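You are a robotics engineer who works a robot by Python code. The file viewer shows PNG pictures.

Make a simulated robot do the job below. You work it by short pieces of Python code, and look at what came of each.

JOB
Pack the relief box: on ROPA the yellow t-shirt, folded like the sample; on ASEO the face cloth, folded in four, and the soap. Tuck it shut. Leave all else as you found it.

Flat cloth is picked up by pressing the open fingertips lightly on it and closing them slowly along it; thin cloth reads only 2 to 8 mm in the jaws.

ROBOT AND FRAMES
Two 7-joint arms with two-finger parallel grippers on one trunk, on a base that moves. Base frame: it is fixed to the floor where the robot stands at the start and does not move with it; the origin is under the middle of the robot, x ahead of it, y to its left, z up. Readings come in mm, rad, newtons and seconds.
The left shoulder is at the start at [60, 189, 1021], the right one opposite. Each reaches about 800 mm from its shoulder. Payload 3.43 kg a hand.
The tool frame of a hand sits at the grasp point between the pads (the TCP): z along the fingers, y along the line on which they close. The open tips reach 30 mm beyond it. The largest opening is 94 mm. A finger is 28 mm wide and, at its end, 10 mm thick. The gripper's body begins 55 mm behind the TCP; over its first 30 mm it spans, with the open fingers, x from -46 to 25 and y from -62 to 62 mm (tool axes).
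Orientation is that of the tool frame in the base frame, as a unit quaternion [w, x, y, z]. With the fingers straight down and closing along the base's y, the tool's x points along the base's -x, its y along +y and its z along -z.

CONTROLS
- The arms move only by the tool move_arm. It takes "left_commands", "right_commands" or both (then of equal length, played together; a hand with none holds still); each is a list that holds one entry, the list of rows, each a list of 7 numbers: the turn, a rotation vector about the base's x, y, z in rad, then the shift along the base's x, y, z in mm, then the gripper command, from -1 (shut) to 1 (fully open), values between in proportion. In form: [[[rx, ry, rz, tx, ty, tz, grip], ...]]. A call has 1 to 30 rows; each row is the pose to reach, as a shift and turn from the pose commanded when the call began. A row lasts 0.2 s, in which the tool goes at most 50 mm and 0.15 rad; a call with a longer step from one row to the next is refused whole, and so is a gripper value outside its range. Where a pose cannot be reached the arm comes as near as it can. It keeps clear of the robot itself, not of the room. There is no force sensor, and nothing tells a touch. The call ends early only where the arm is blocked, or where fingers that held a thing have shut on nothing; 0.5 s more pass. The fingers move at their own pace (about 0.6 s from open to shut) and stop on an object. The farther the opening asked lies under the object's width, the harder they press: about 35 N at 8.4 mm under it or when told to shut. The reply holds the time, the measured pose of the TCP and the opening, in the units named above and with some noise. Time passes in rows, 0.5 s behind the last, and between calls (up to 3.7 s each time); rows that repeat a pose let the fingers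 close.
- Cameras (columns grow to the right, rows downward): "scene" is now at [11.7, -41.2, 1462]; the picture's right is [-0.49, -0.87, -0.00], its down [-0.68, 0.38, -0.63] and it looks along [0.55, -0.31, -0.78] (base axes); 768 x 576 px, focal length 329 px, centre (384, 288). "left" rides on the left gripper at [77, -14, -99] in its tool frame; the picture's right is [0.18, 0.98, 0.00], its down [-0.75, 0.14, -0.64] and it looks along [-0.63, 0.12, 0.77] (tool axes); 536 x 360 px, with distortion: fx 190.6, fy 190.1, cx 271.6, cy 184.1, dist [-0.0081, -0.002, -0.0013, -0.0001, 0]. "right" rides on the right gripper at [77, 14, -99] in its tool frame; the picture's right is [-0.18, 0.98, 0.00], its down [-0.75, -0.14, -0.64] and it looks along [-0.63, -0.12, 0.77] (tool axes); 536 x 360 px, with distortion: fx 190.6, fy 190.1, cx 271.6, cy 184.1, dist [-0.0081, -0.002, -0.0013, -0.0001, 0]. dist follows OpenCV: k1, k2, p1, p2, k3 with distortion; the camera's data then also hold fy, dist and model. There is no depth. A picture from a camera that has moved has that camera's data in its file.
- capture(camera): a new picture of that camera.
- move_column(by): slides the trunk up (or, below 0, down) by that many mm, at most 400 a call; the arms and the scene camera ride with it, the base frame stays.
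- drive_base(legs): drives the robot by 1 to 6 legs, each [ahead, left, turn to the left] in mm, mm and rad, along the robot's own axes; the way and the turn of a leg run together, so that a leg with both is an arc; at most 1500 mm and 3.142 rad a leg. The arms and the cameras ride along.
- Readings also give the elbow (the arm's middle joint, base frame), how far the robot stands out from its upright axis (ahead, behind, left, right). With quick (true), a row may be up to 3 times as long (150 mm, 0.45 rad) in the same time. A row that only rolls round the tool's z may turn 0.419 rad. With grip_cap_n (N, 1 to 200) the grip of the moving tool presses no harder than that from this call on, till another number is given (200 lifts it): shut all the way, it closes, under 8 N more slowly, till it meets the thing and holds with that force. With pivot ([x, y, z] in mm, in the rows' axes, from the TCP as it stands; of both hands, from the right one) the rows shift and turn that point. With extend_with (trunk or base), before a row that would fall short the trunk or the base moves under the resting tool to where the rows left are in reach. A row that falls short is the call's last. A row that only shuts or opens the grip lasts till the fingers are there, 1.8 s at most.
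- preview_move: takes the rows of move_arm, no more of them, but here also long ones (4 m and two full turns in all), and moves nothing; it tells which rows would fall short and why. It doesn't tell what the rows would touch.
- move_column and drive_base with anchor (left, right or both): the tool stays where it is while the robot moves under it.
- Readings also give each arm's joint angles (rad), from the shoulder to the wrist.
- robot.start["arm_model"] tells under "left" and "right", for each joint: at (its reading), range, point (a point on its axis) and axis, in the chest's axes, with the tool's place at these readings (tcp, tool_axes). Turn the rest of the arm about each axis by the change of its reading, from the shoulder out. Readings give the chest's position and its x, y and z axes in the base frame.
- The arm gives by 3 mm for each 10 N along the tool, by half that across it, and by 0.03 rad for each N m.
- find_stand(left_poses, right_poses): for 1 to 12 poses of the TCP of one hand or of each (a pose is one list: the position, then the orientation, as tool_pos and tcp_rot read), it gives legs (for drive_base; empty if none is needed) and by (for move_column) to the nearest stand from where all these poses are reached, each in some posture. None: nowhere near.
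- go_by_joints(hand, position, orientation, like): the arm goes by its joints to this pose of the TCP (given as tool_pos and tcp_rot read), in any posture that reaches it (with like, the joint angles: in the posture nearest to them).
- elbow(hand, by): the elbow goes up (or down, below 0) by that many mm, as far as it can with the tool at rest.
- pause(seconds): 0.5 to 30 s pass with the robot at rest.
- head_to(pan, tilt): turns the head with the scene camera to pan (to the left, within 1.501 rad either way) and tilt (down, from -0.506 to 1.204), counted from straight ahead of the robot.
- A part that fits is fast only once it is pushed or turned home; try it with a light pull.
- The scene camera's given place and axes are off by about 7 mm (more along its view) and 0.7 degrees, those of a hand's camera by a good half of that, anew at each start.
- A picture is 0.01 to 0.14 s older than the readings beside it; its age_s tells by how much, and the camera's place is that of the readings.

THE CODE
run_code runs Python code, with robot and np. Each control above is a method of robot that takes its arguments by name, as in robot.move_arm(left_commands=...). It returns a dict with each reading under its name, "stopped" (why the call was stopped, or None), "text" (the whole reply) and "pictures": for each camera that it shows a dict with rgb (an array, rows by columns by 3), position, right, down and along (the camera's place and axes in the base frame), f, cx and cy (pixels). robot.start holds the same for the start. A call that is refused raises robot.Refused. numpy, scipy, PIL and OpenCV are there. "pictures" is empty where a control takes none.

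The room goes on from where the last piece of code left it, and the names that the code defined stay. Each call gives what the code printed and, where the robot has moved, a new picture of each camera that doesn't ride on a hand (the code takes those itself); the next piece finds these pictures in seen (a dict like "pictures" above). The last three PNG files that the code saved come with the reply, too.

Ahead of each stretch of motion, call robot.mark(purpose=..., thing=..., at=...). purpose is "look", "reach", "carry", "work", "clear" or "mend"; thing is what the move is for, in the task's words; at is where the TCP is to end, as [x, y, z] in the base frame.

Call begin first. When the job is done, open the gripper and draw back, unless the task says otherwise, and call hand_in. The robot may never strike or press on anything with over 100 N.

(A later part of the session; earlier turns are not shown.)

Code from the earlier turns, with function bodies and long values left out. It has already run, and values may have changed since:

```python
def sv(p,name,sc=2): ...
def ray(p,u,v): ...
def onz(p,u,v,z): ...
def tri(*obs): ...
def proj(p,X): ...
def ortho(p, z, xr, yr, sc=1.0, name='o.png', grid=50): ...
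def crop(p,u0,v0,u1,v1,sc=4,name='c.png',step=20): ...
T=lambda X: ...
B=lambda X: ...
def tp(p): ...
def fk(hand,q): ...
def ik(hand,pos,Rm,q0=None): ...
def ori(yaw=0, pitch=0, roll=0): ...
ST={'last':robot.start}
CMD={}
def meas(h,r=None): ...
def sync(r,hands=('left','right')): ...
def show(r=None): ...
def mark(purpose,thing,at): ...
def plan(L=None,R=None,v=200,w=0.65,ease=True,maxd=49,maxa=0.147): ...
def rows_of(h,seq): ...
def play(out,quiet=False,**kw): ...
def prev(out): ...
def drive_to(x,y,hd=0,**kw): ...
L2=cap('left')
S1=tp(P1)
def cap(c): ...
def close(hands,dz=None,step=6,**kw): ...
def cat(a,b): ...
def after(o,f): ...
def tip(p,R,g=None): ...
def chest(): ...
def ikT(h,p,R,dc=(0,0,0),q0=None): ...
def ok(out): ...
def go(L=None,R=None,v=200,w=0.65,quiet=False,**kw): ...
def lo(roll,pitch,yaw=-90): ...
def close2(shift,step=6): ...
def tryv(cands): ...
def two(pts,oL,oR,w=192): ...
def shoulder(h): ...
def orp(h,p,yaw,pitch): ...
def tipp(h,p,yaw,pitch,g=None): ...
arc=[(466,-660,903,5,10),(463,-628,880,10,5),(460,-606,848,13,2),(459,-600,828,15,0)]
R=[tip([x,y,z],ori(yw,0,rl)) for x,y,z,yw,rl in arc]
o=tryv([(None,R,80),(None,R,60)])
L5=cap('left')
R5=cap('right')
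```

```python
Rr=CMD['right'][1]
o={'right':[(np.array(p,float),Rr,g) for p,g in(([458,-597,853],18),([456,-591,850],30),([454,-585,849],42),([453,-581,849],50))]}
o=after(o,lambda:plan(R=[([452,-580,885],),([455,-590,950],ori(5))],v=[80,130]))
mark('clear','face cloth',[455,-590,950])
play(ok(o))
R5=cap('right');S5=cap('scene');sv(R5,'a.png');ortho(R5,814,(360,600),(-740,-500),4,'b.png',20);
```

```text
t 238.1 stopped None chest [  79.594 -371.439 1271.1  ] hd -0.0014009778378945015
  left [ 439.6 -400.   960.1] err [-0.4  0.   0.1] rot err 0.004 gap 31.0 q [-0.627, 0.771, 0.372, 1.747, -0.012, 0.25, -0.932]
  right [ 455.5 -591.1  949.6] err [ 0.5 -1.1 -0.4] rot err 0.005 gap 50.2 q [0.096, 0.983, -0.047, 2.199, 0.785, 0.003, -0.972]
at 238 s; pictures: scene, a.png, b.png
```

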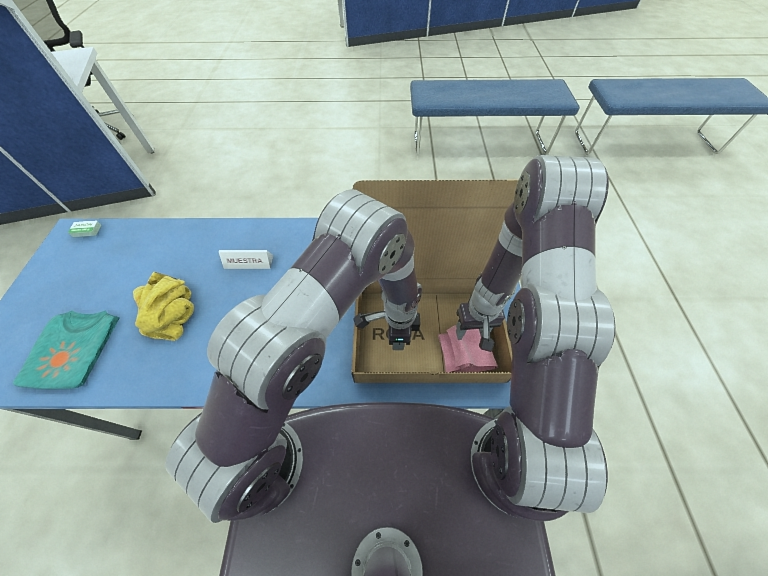

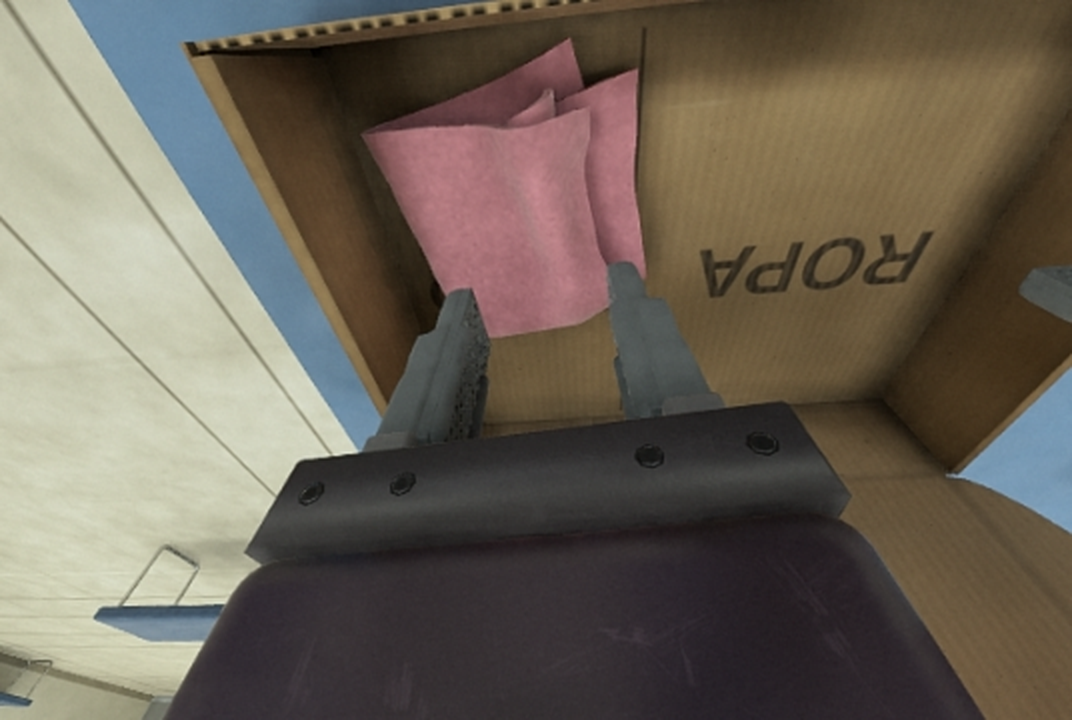

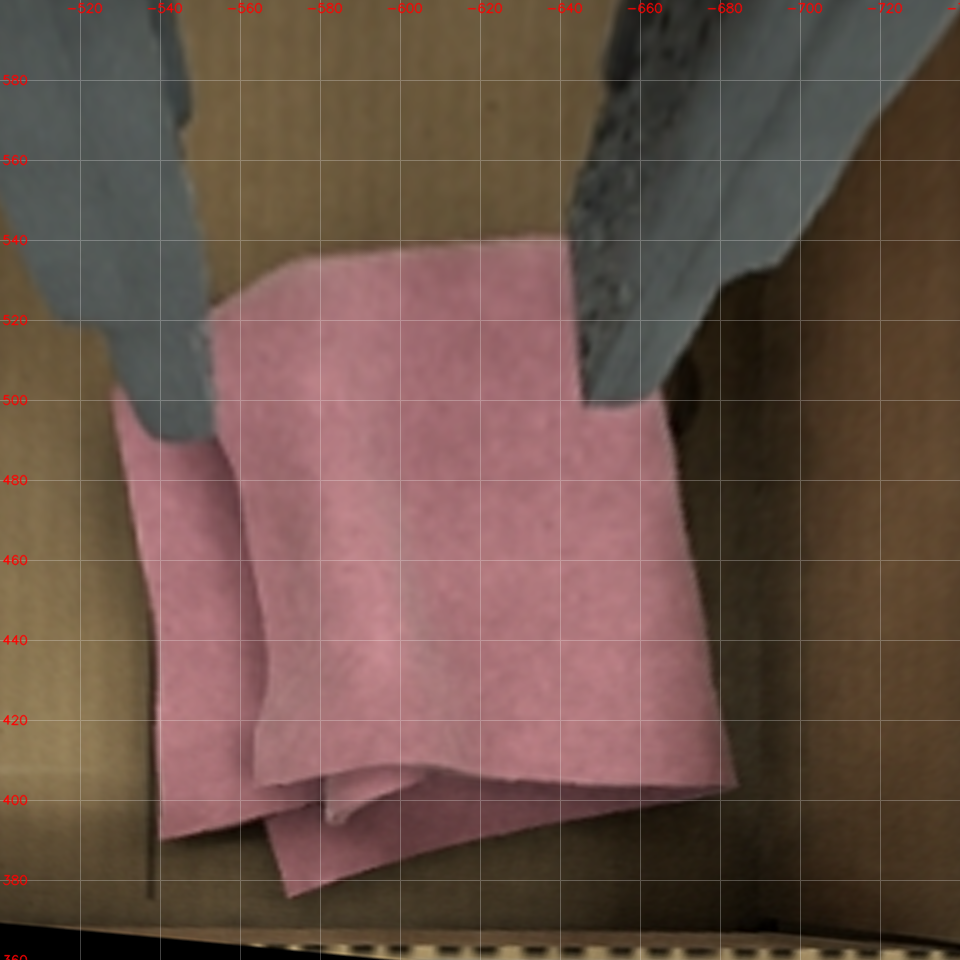

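```python
L5=cap('left');crop(L5,235,140,315,225,11,'a.png',10);crop(R5,170,10,340,180,6,'b.png',10);crop(S5,425,310,515,385,11,'c.png',10);
```

```text
at 238 s; pictures: a.png, b.png, c.png
```

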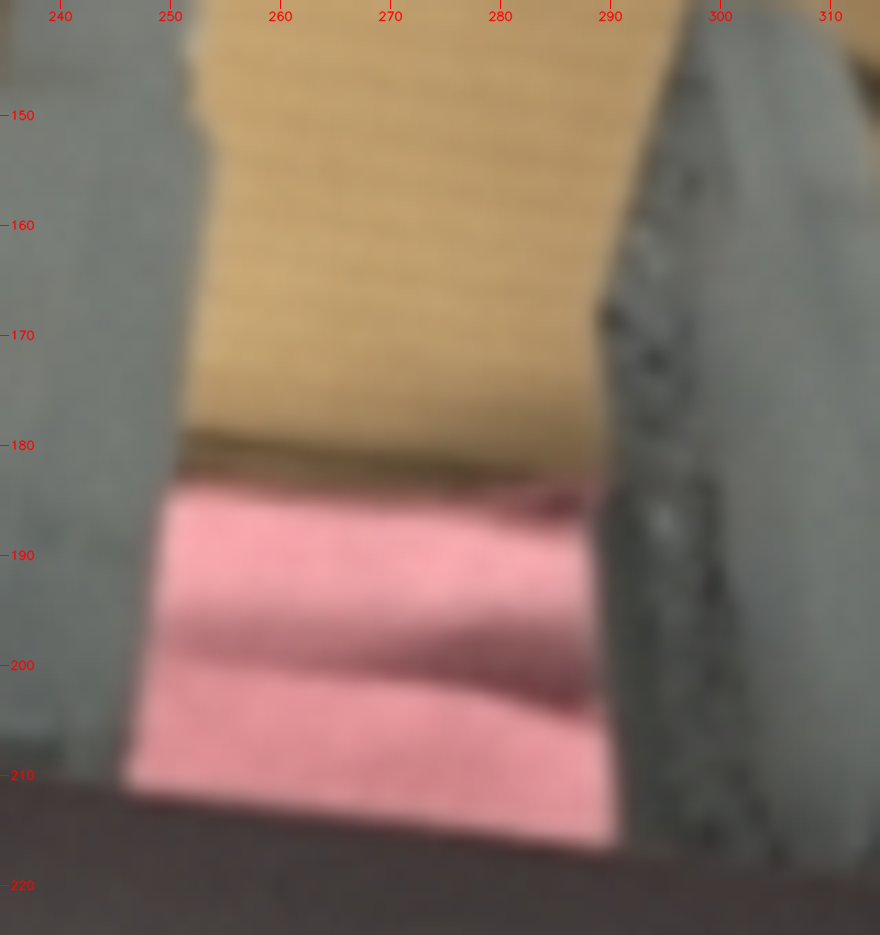

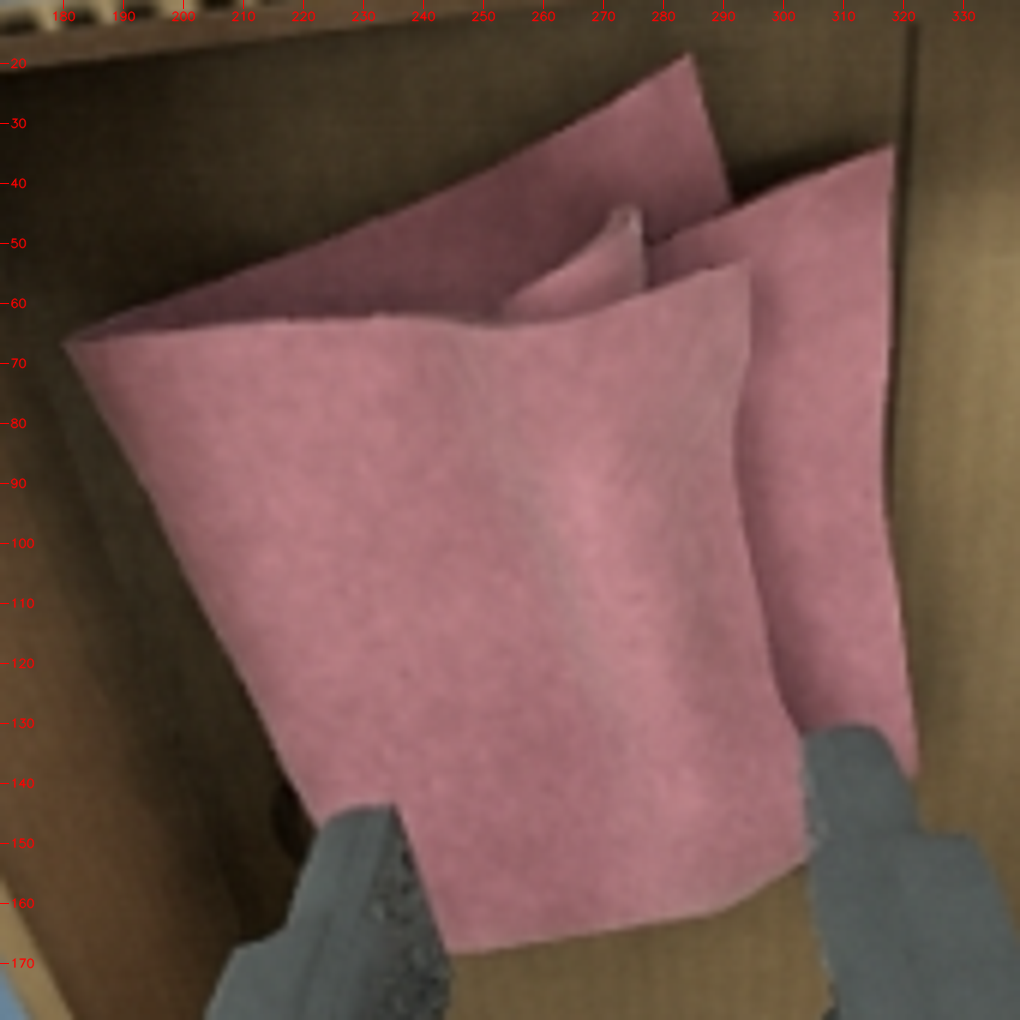

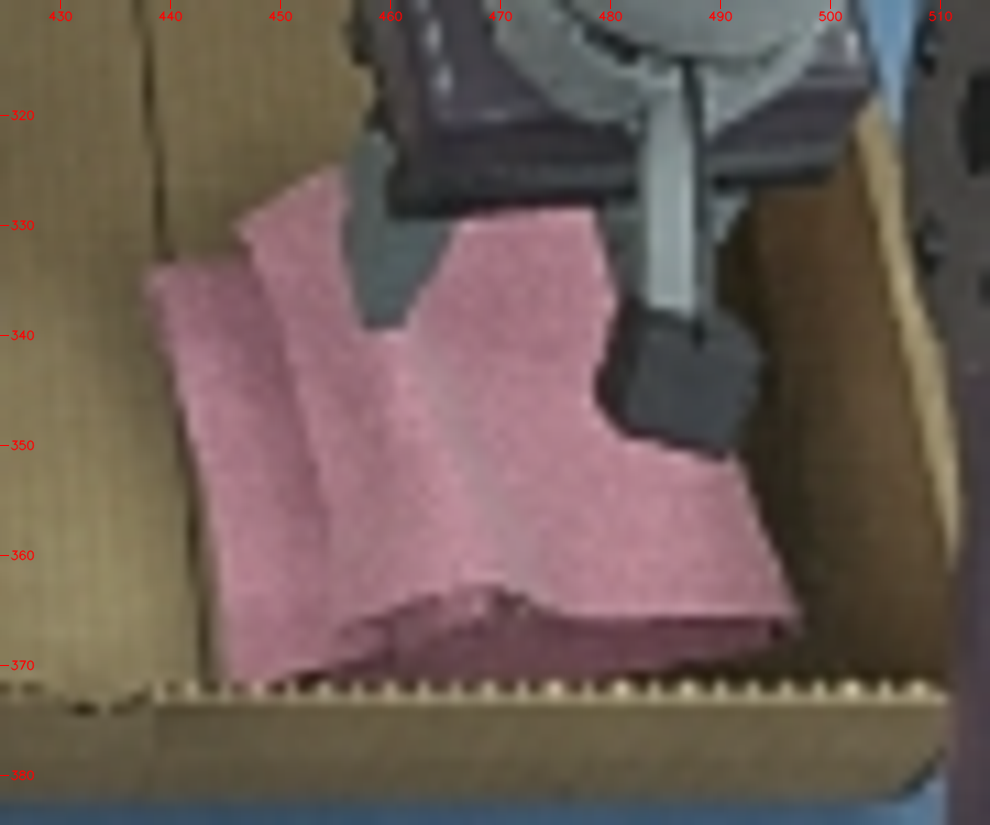

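```python
mark('carry','face cloth',[486,-638,843])
go(R=[([466,-622,880],ori(10),44),([466,-628,856],),([466,-628,843],)],v=[130,80,35])
go(R=[([486,-637,843],ori(2))],v=30)
mark('clear','face cloth',[470,-610,985])
go(R=[([486,-637,880],),([470,-610,985],ori(0),60)],v=[80,160])
R5=cap('right');S5=cap('scene');ortho(R5,812,(360,600),(-740,-500),4,'b.png',20);crop(S5,425,300,515,385,10,'c.png',10);
```

```text
t 239.8 stopped None chest [  78.66  -371.031 1271.1  ] hd -0.0014009778378945015
  left [ 439.3 -399.8  960.4] err [-0.7  0.2  0.4] rot err 0.004 gap 31.0 q [-0.627, 0.773, 0.372, 1.745, -0.012, 0.251, -0.934]
  right [ 465.8 -628.5  844.6] err [-0.2 -0.5  1.6] rot err 0.011 gap 44.2 q [0.208, 1.038, 0.513, 1.578, 0.668, 0.01, -1.061]
t 241.0 stopped None chest [  78.507 -370.793 1271.   ] hd -0.0014009778378945015
  left [ 439.4 -399.5  960.4] err [-0.6  0.5  0.4] rot err 0.004 gap 31.0 q [-0.625, 0.773, 0.372, 1.745, -0.01, 0.251, -0.935]
  right [ 483.6 -637.   844.3] err [-2.4  0.   1.3] rot err 0.011 gap 43.9 q [0.222, 1.316, -0.016, 1.827, 0.679, 0.014, -0.944]
t 242.8 stopped None chest [  79.475 -371.516 1270.9  ] hd -0.0014009778378945015
  left [ 439.9 -400.3  960.5] err [-0.1 -0.3  0.5] rot err 0.004 gap 31.0 q [-0.627, 0.771, 0.372, 1.745, -0.012, 0.251, -0.934]
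  right [ 470.1 -610.6  983.8] err [ 0.1 -0.6 -1.2] rot err 0.012 gap 60.2 q [0.148, 0.965, -0.211, 2.26, 0.014, 0.119, -0.173]
at 243 s; pictures: scene, b.png, c.png
```

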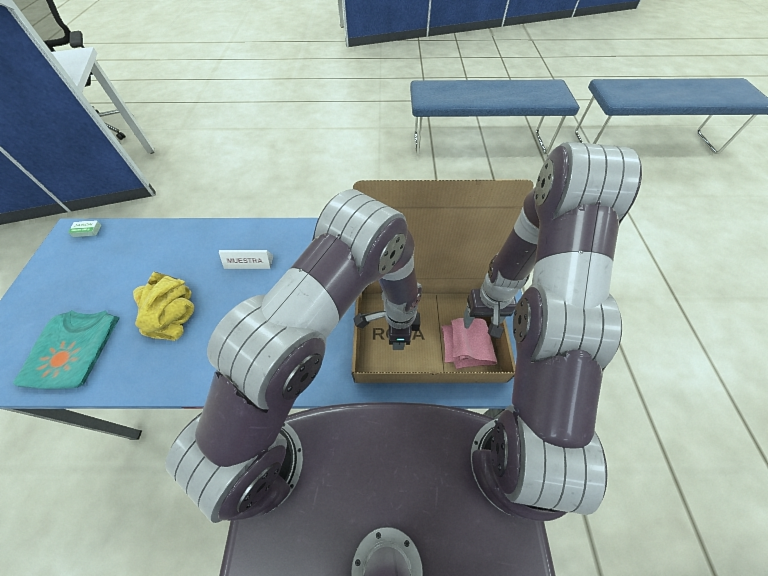

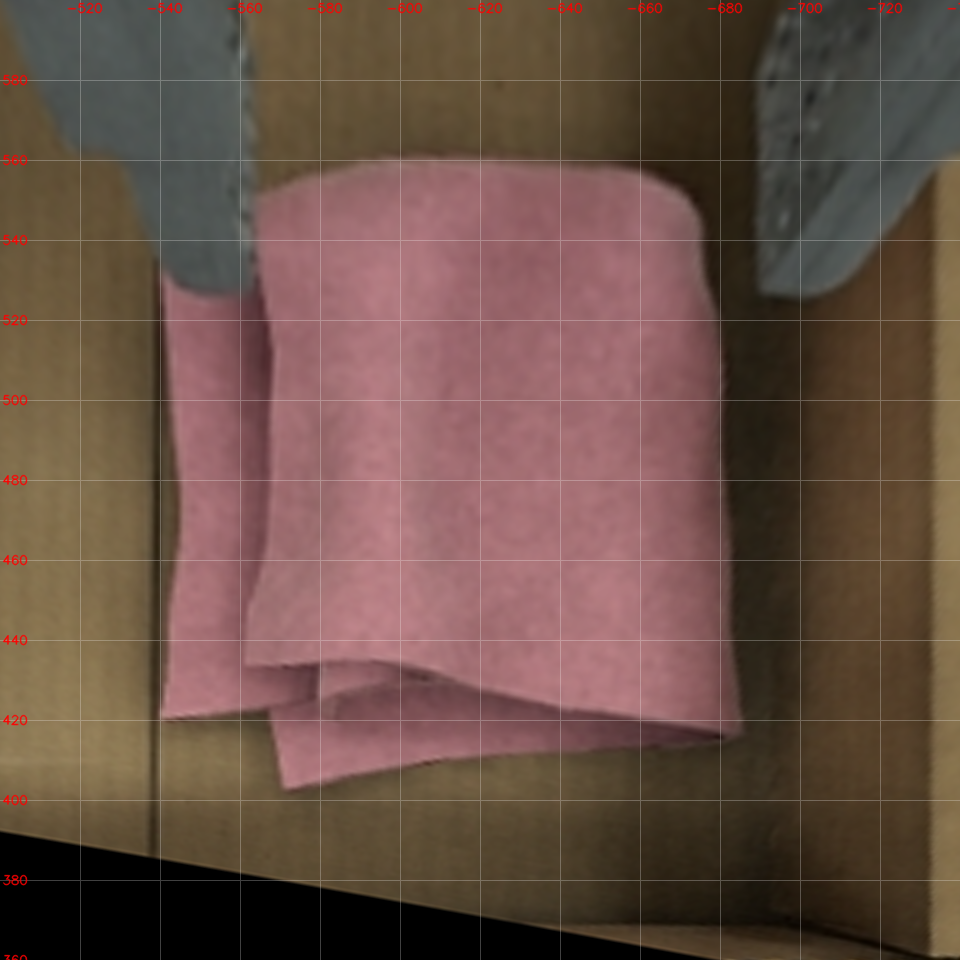

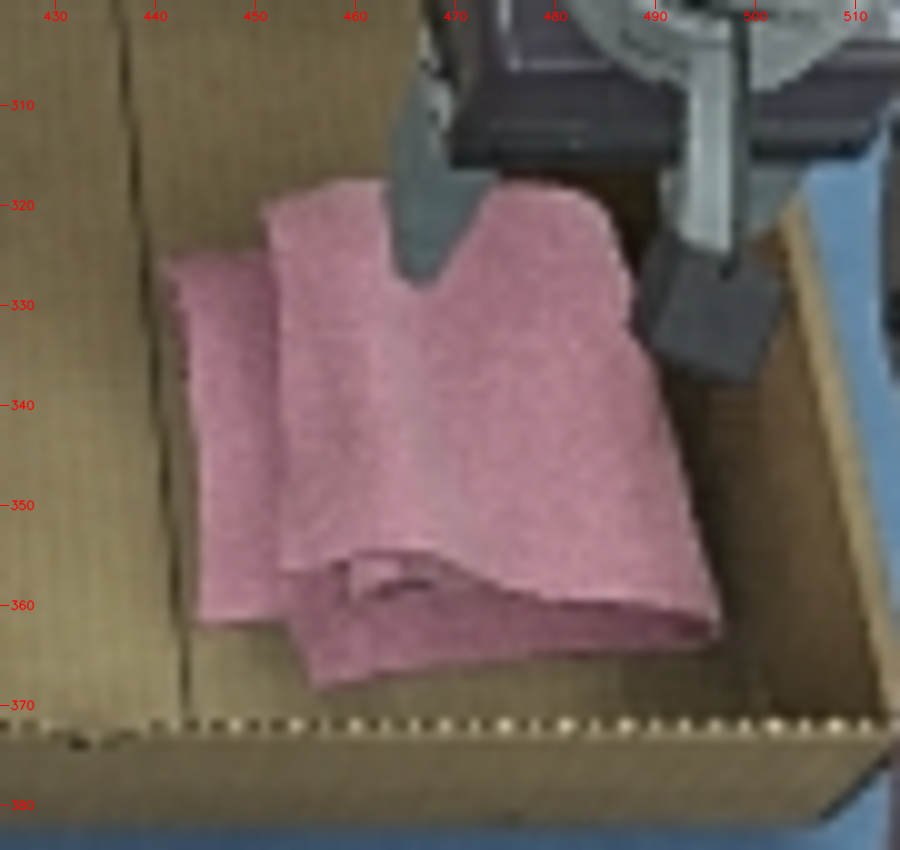

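```python
mark('reach','yellow t-shirt',[520,330,985])
r=drive_to(80,100)
go(L=[([470,200,990],ori(-45),70),([540,345,985],ori(0),90)],v=220)
L5=cap('left');R5=cap('right');S5=cap('scene')
crop(L5,170,10,370,220,5,'a.png',20);crop(S5,250,250,360,360,9,'b.png',10);sv(R5,'c.png')
```

```text
t 245.5 stopped None chest [  84.222  119.824 1271.2  ] hd -0.0004009778378945006
  left [444.1  90.6 960.2] err [0. 0. 0.] rot err 0.000 gap 31.0 q [-0.627, 0.77, 0.372, 1.747, -0.009, 0.25, -0.935]
  right [ 474.1 -119.8  984.2] err [0. 0. 0.] rot err 0.000 gap 60.2 q [0.15, 0.965, -0.211, 2.26, 0.014, 0.12, -0.175]
t 249.2 stopped None chest [  83.996  116.905 1271.   ] hd -0.0004009778378945006
  left [539.7 342.1 984.5] err [-0.3 -2.9 -0.5] rot err 0.007 gap 91.0 q [0.094, 0.757, 0.335, 1.67, 0.003, 0.384, -0.098]
  right [ 474.  -122.1  983.8] err [-0.1 -2.3 -0.4] rot err 0.005 gap 60.2 q [0.15, 0.965, -0.211, 2.26, 0.019, 0.119, -0.18]
at 249 s; pictures: scene, a.png, b.png, c.png
```

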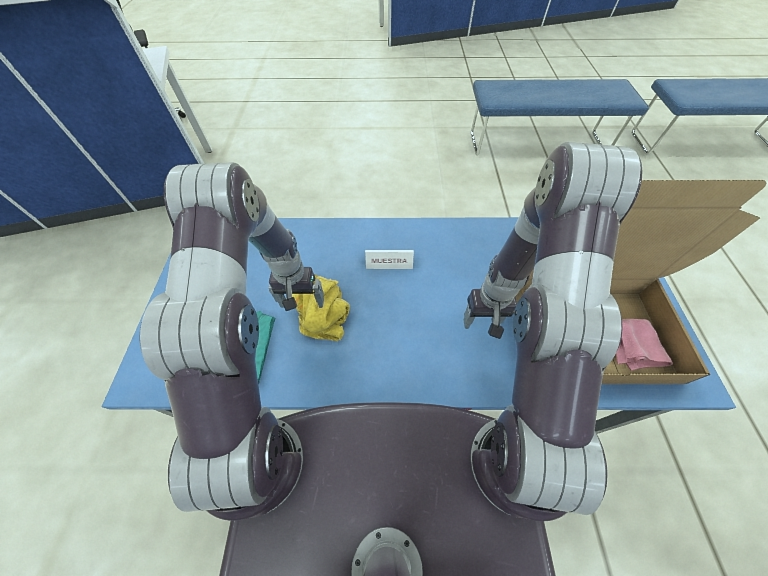

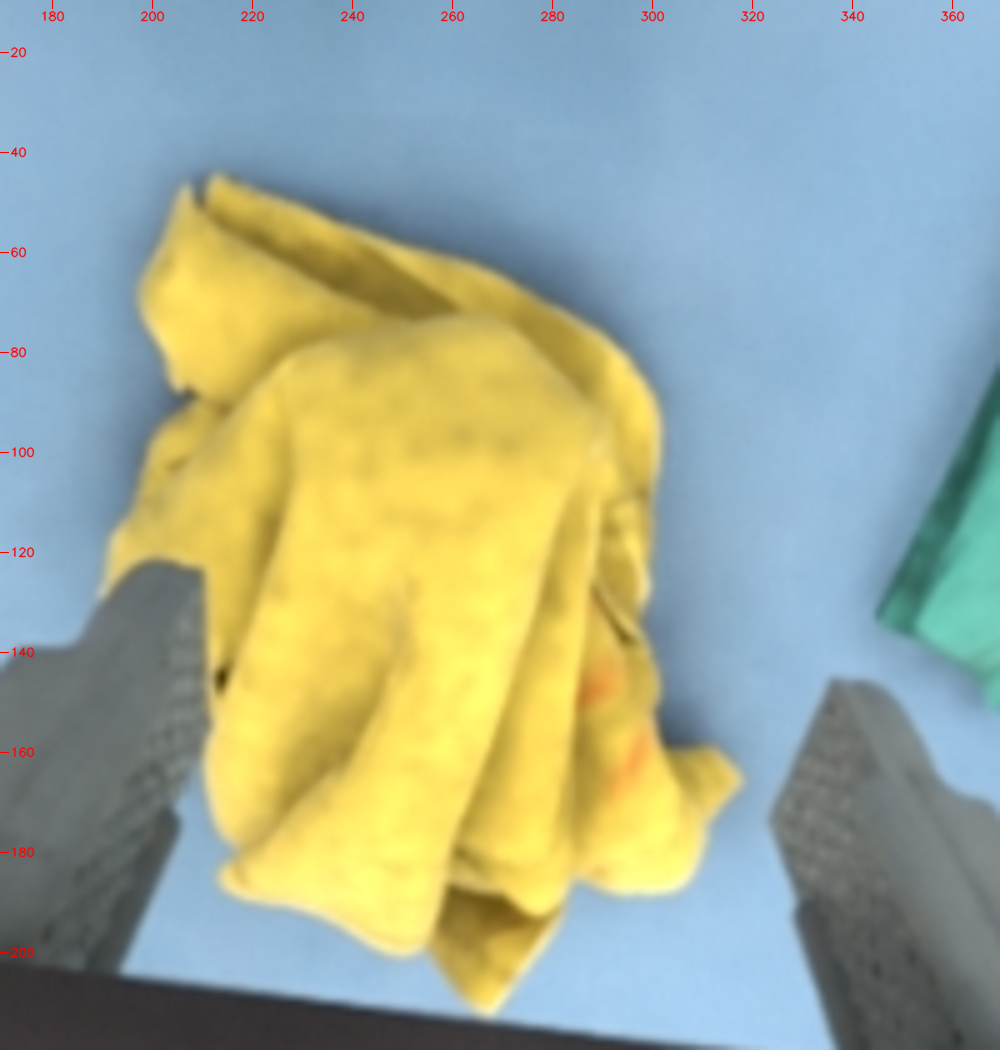

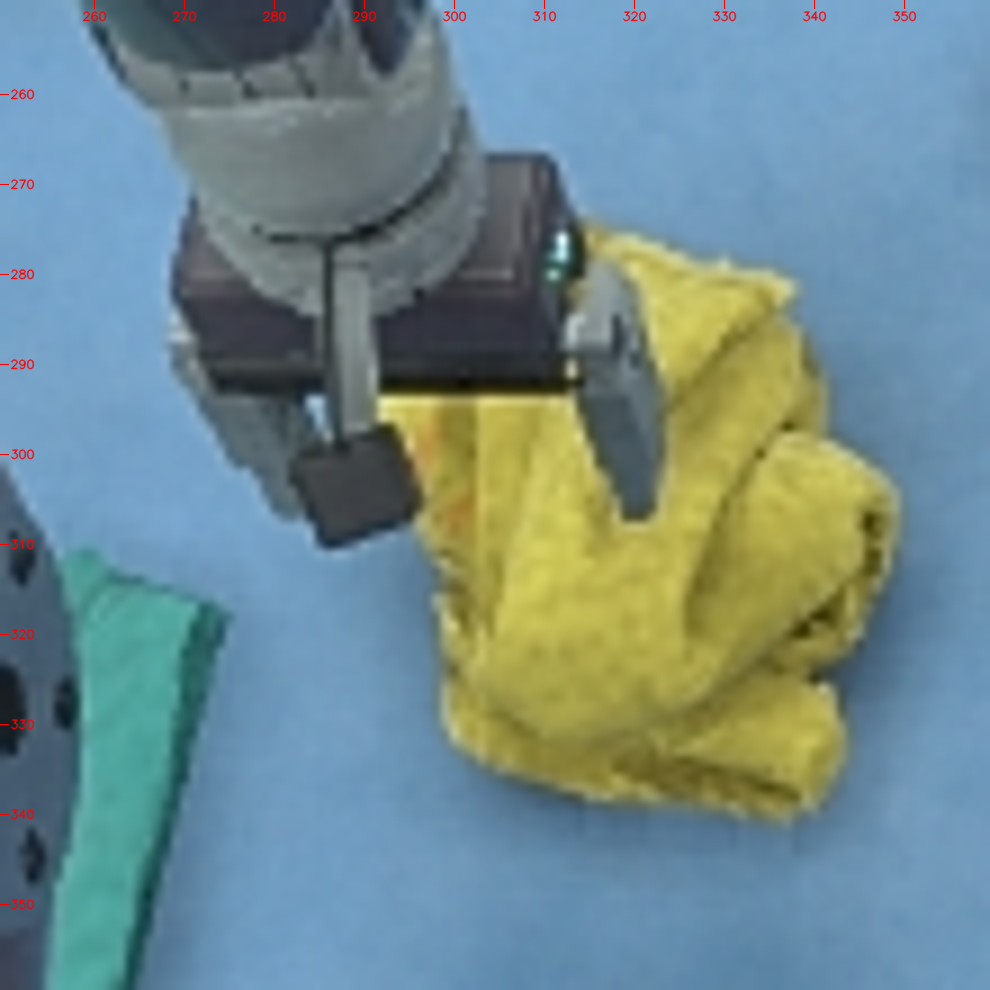

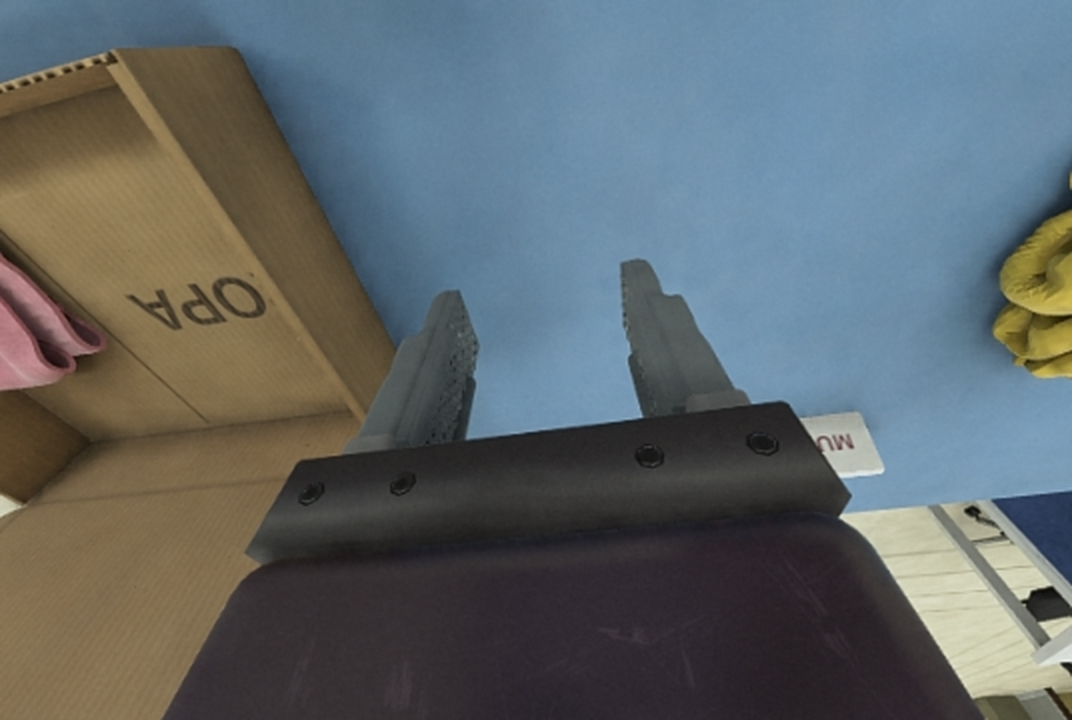

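```python
CMD['left'][0]=CMD['left'][0]+[-0.3,-2.9,-0.5];CMD['right'][0]=CMD['right'][0]+[-0.1,-2.3,-0.4]
print('corner',tri((L5,213,186),(S5,337.5,282)))
print('near tip',tri((L5,212,45),(S5,337,340.5)),tri((L5,206,46),(S5,339.5,339)))
print('top',tri((L5,290,97),(S5,303,322)))
print('far tip',onz(L5,266,212,805),'left tip',onz(L5,318,165,805))
ortho(L5,840,(460,760),(200,480),3.5,'a.png',20);
# sample size
ortho(L2,815,(300,700),(350,750),2,'b.png',20);ortho(S1,815,(300,700),(350,750),2.5,'c.png',20);
```

```text
corner (array([686.868, 265.884, 833.482]), [6.1, 6.1])
near tip (array([498.357, 257.178, 788.523]), [1.4, 1.4]) (array([501.052, 249.997, 791.713]), [2.2, 2.2])
top (array([527.922, 355.601, 849.139]), [6.6, 6.6])
far tip [775.04  373.283 805.   ] left tip [636.999 443.496 805.   ]
at 249 s; pictures: a.png, b.png, c.png
```

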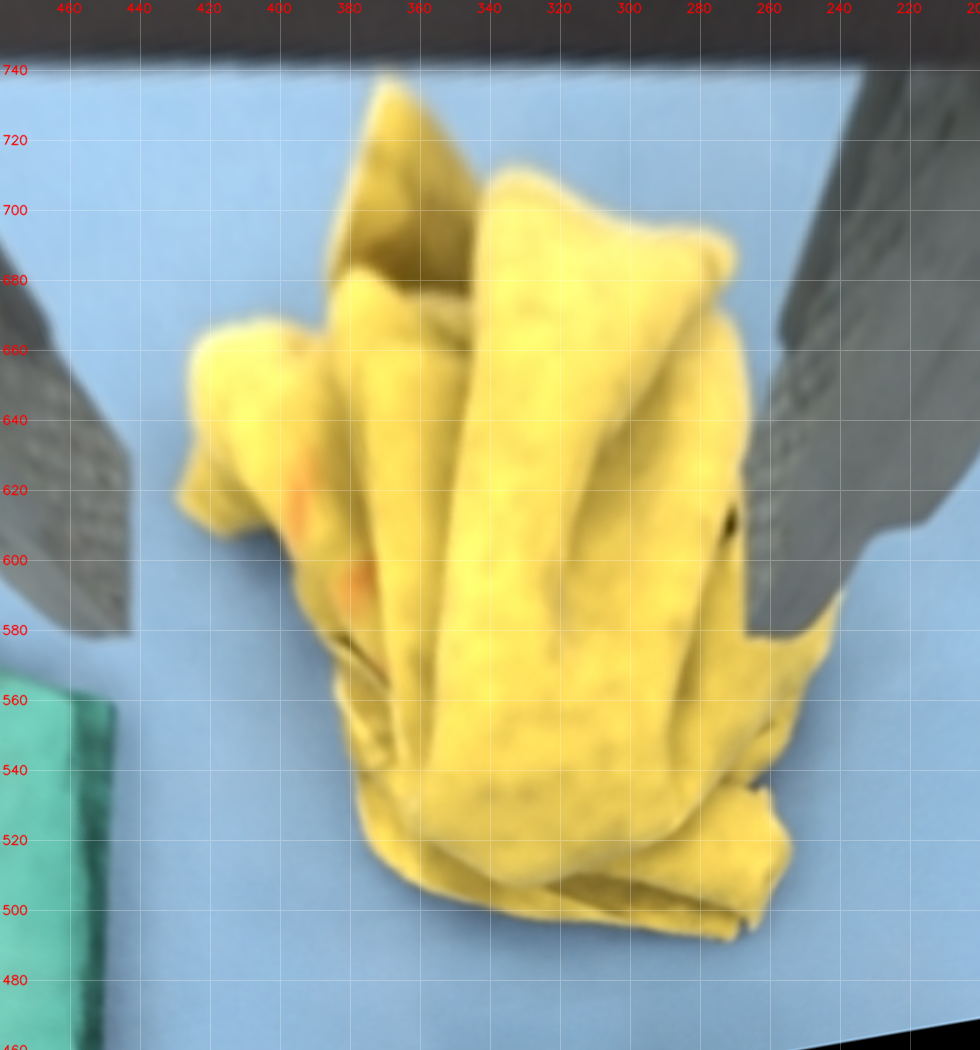

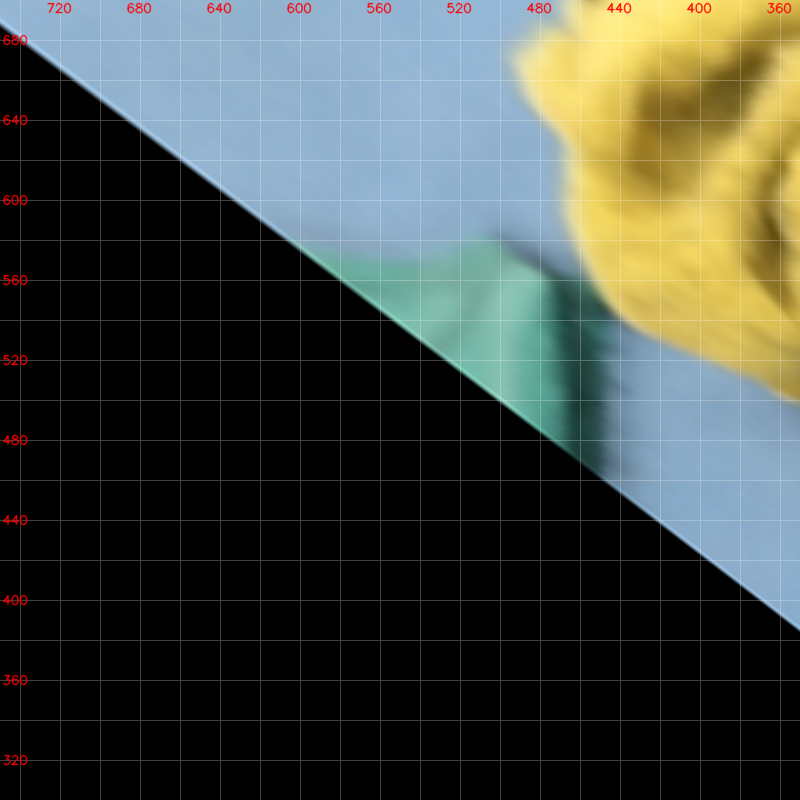

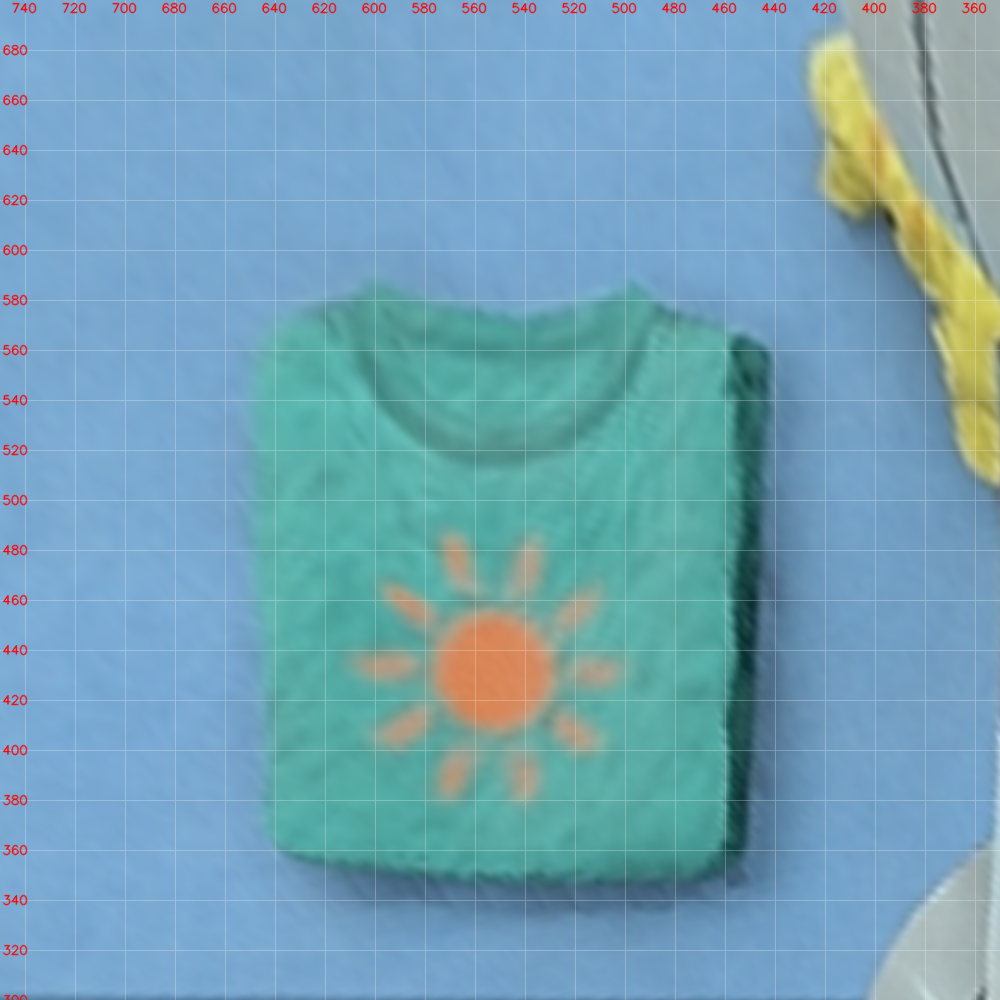

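```python
mark('reach','yellow t-shirt',[675,285,925])
k=tipp('left',[682,285,893],0,10,70)
go(L=[k],v=170)
L6=cap('left');crop(L6,130,0,400,230,4,'a.png',20);
```

```text
t 250.9 stopped None chest [  84.17   116.765 1271.   ] hd -0.0004009778378945006
  left [676.5 284.2 922.9] err [-0.3 -1.   0.4] rot err 0.011 gap 69.1 q [-0.04, 1.203, 0.183, 1.121, -0.01, 0.468, 0.052]
  right [ 473.7 -122.3  983.9] err [-0.2 -0.2  0.1] rot err 0.004 gap 60.2 q [0.15, 0.963, -0.209, 2.262, 0.019, 0.117, -0.18]
at 251 s; pictures: scene, a.png
```

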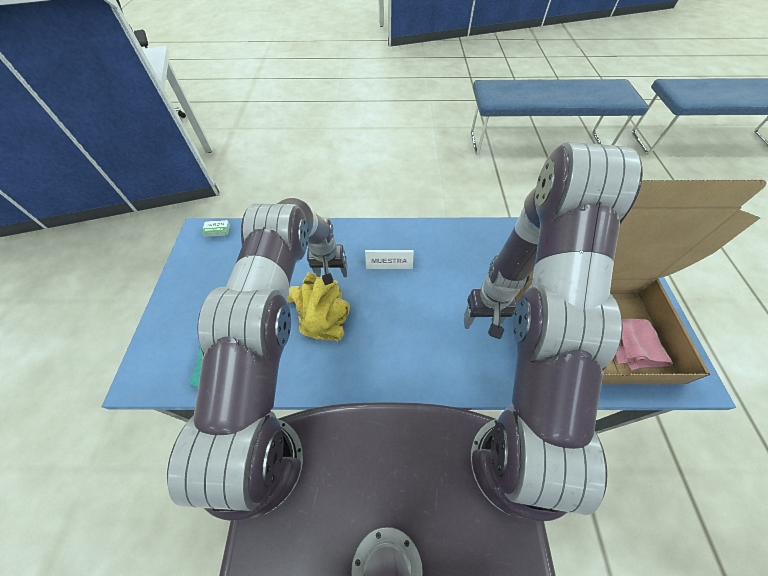

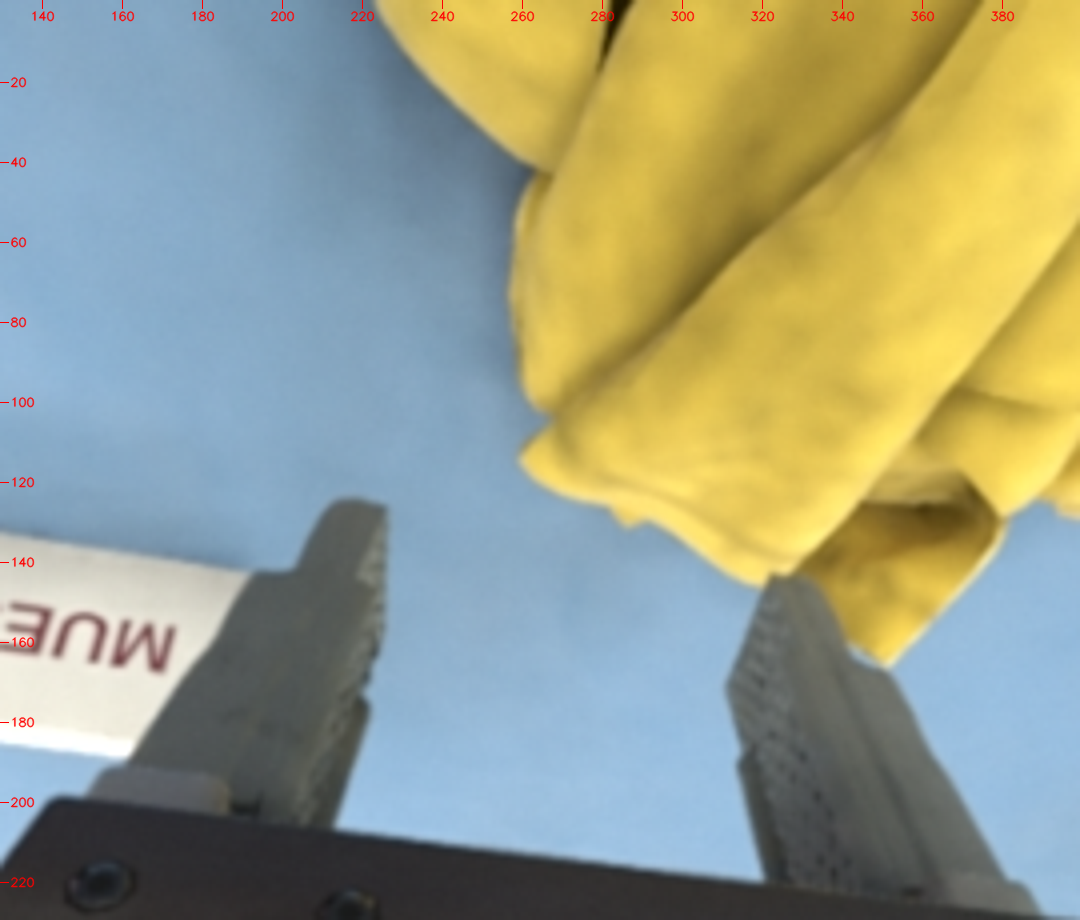

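```python
S=cap('scene'); L=cap('left')
sv(S,'s.png')
show()
ortho(S,830,(400,900),(100,600),2,'o.png',50)
crop(L,100,0,460,300,3,'l.png',20)
```

```text
t 250.9 stopped None chest [  84.17   116.765 1271.   ] hd -0.0004009778378945006
  left [676.5 284.2 922.9] err [-0.3 -1.   0.4] rot err 0.011 gap 69.1 q [-0.04, 1.203, 0.183, 1.121, -0.01, 0.468, 0.052]
  right [ 473.7 -122.3  983.9] err [-0.2 -0.2  0.1] rot err 0.004 gap 60.2 q [0.15, 0.963, -0.209, 2.262, 0.019, 0.117, -0.18]
at 251 s; pictures: s.png, o.png, l.png
```

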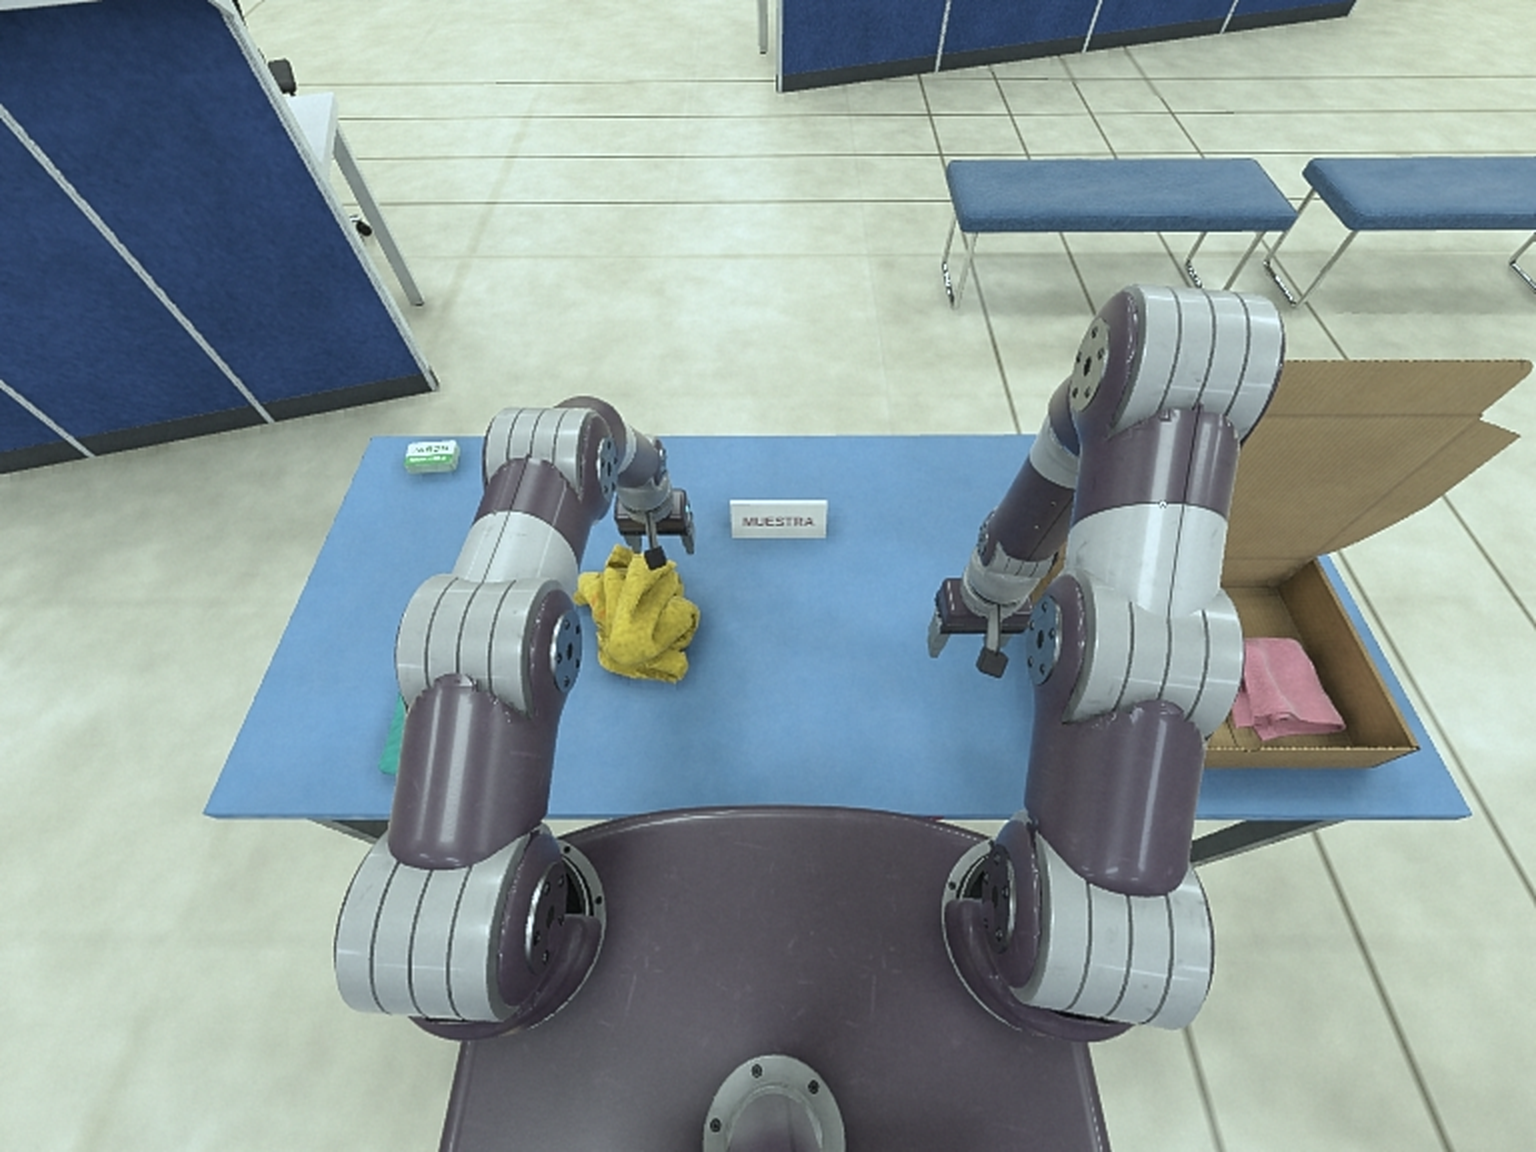

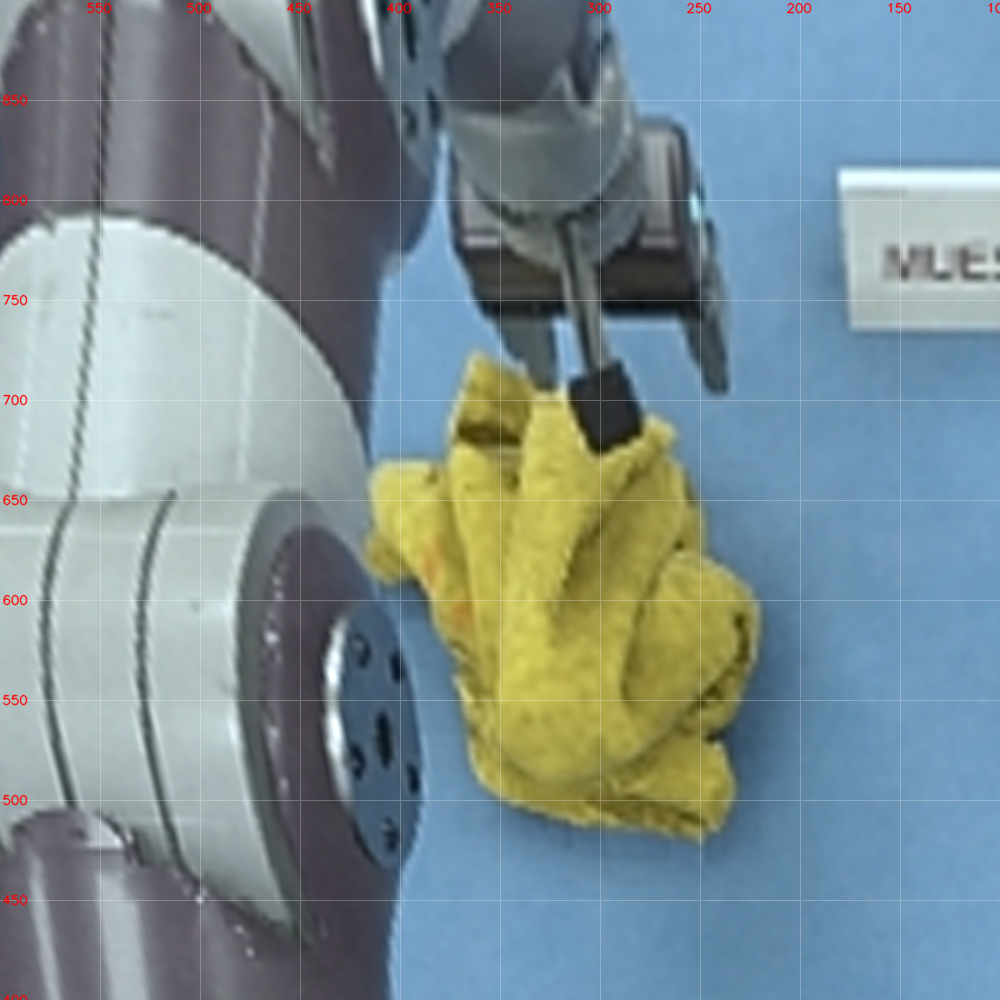

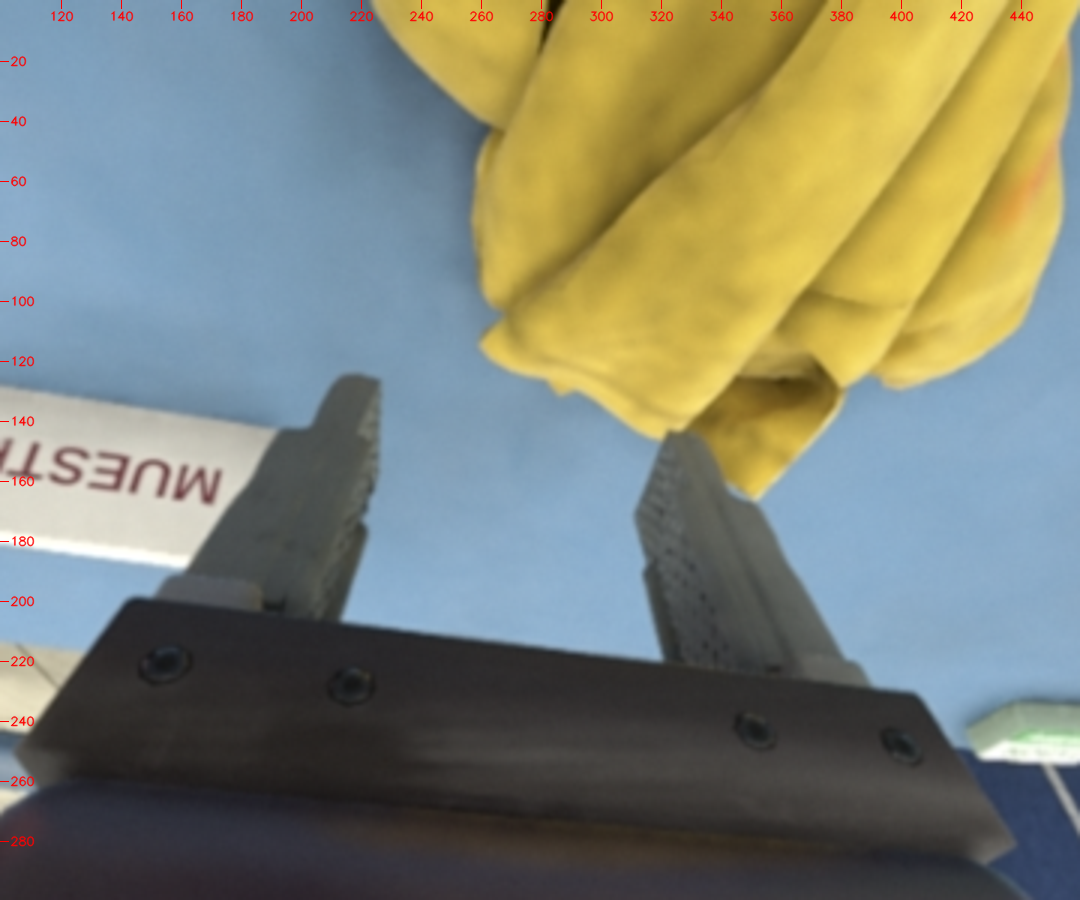

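```python
crop(S,280,255,365,350,10,'c.png',10)
print(tri((S,338.5,282.5),(L,260,114)))
for uv in [(260,114),(284,130),(320,146),(290,115),(300,100)]:
    print(uv,[np.round(onz(L,*uv,z),0) for z in (815,830,845)])
print(shoulder('left'),shoulder('right'),chest())
print(ST['last']['text'])
```

```text
(array([731.88 , 272.293, 753.606]), [0.3, 0.3])
(260, 114) [array([697., 272., 815.]), array([689., 272., 830.]), array([680., 272., 845.])]
(284, 130) [array([712., 302., 815.]), array([702., 300., 830.]), array([693., 297., 845.])]
(320, 146) [array([725., 352., 815.]), array([715., 346., 830.]), array([704., 339., 845.])]
(290, 115) [array([692., 304., 815.]), array([684., 302., 830.]), array([676., 299., 845.])]
(300, 100) [array([674., 310., 815.]), array([667., 307., 830.]), array([660., 304., 845.])]
[ 143.952  306.372 1270.907] [ 143.389  -71.319 1270.831] (array([  84.17 ,  116.765, 1271.   ]), array([[ 1.   ,  0.001,  0.002],
       [-0.001,  1.   , -0.   ],
       [-0.002,  0.   ,  1.   ]]))
time: 250.9
left_tool_pos: [600.5, 421.6, 922.9]
left_tcp_rot: [0.082, -0.108, 0.991, 0.008]
left_finger_gap: 69.1
left_joint angles: [-0.04, 1.203, 0.183, 1.121, -0.01, 0.468, 0.052]
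left_elbow: [378.9, 382.0, 1323.9]
right_tool_pos: [488.9, -18.7, 983.9]
right_tcp_rot: [0.003, -0.111, 0.994, 0.001]
right_finger_gap: 60.2
right_joint angles: [0.15, 0.963, -0.209, 2.262, 0.019, 0.117, -0.18]
right_elbow: [416.9, -24.0, 1454.0]
left joints allow a turn about the tool's z of: [2.967, -2.967]
trunk travel left (down, up): [-843.0, 147.0]
robot x, y, heading: [55.3, 133.3, 0.214]
stands out: [630.0, 260.0, 260.0, 290.0]
chest position: [57.4, 132.0, 1271.0]
chest axes: [[0.9774, 0.2113, -0.0022], [-0.2113, 0.9774, 0.0002], [0.0022, 0.0003, 1.0]]
head pan, tilt: [-0.002, 0.998]
at 251 s; pictures: c.png
```

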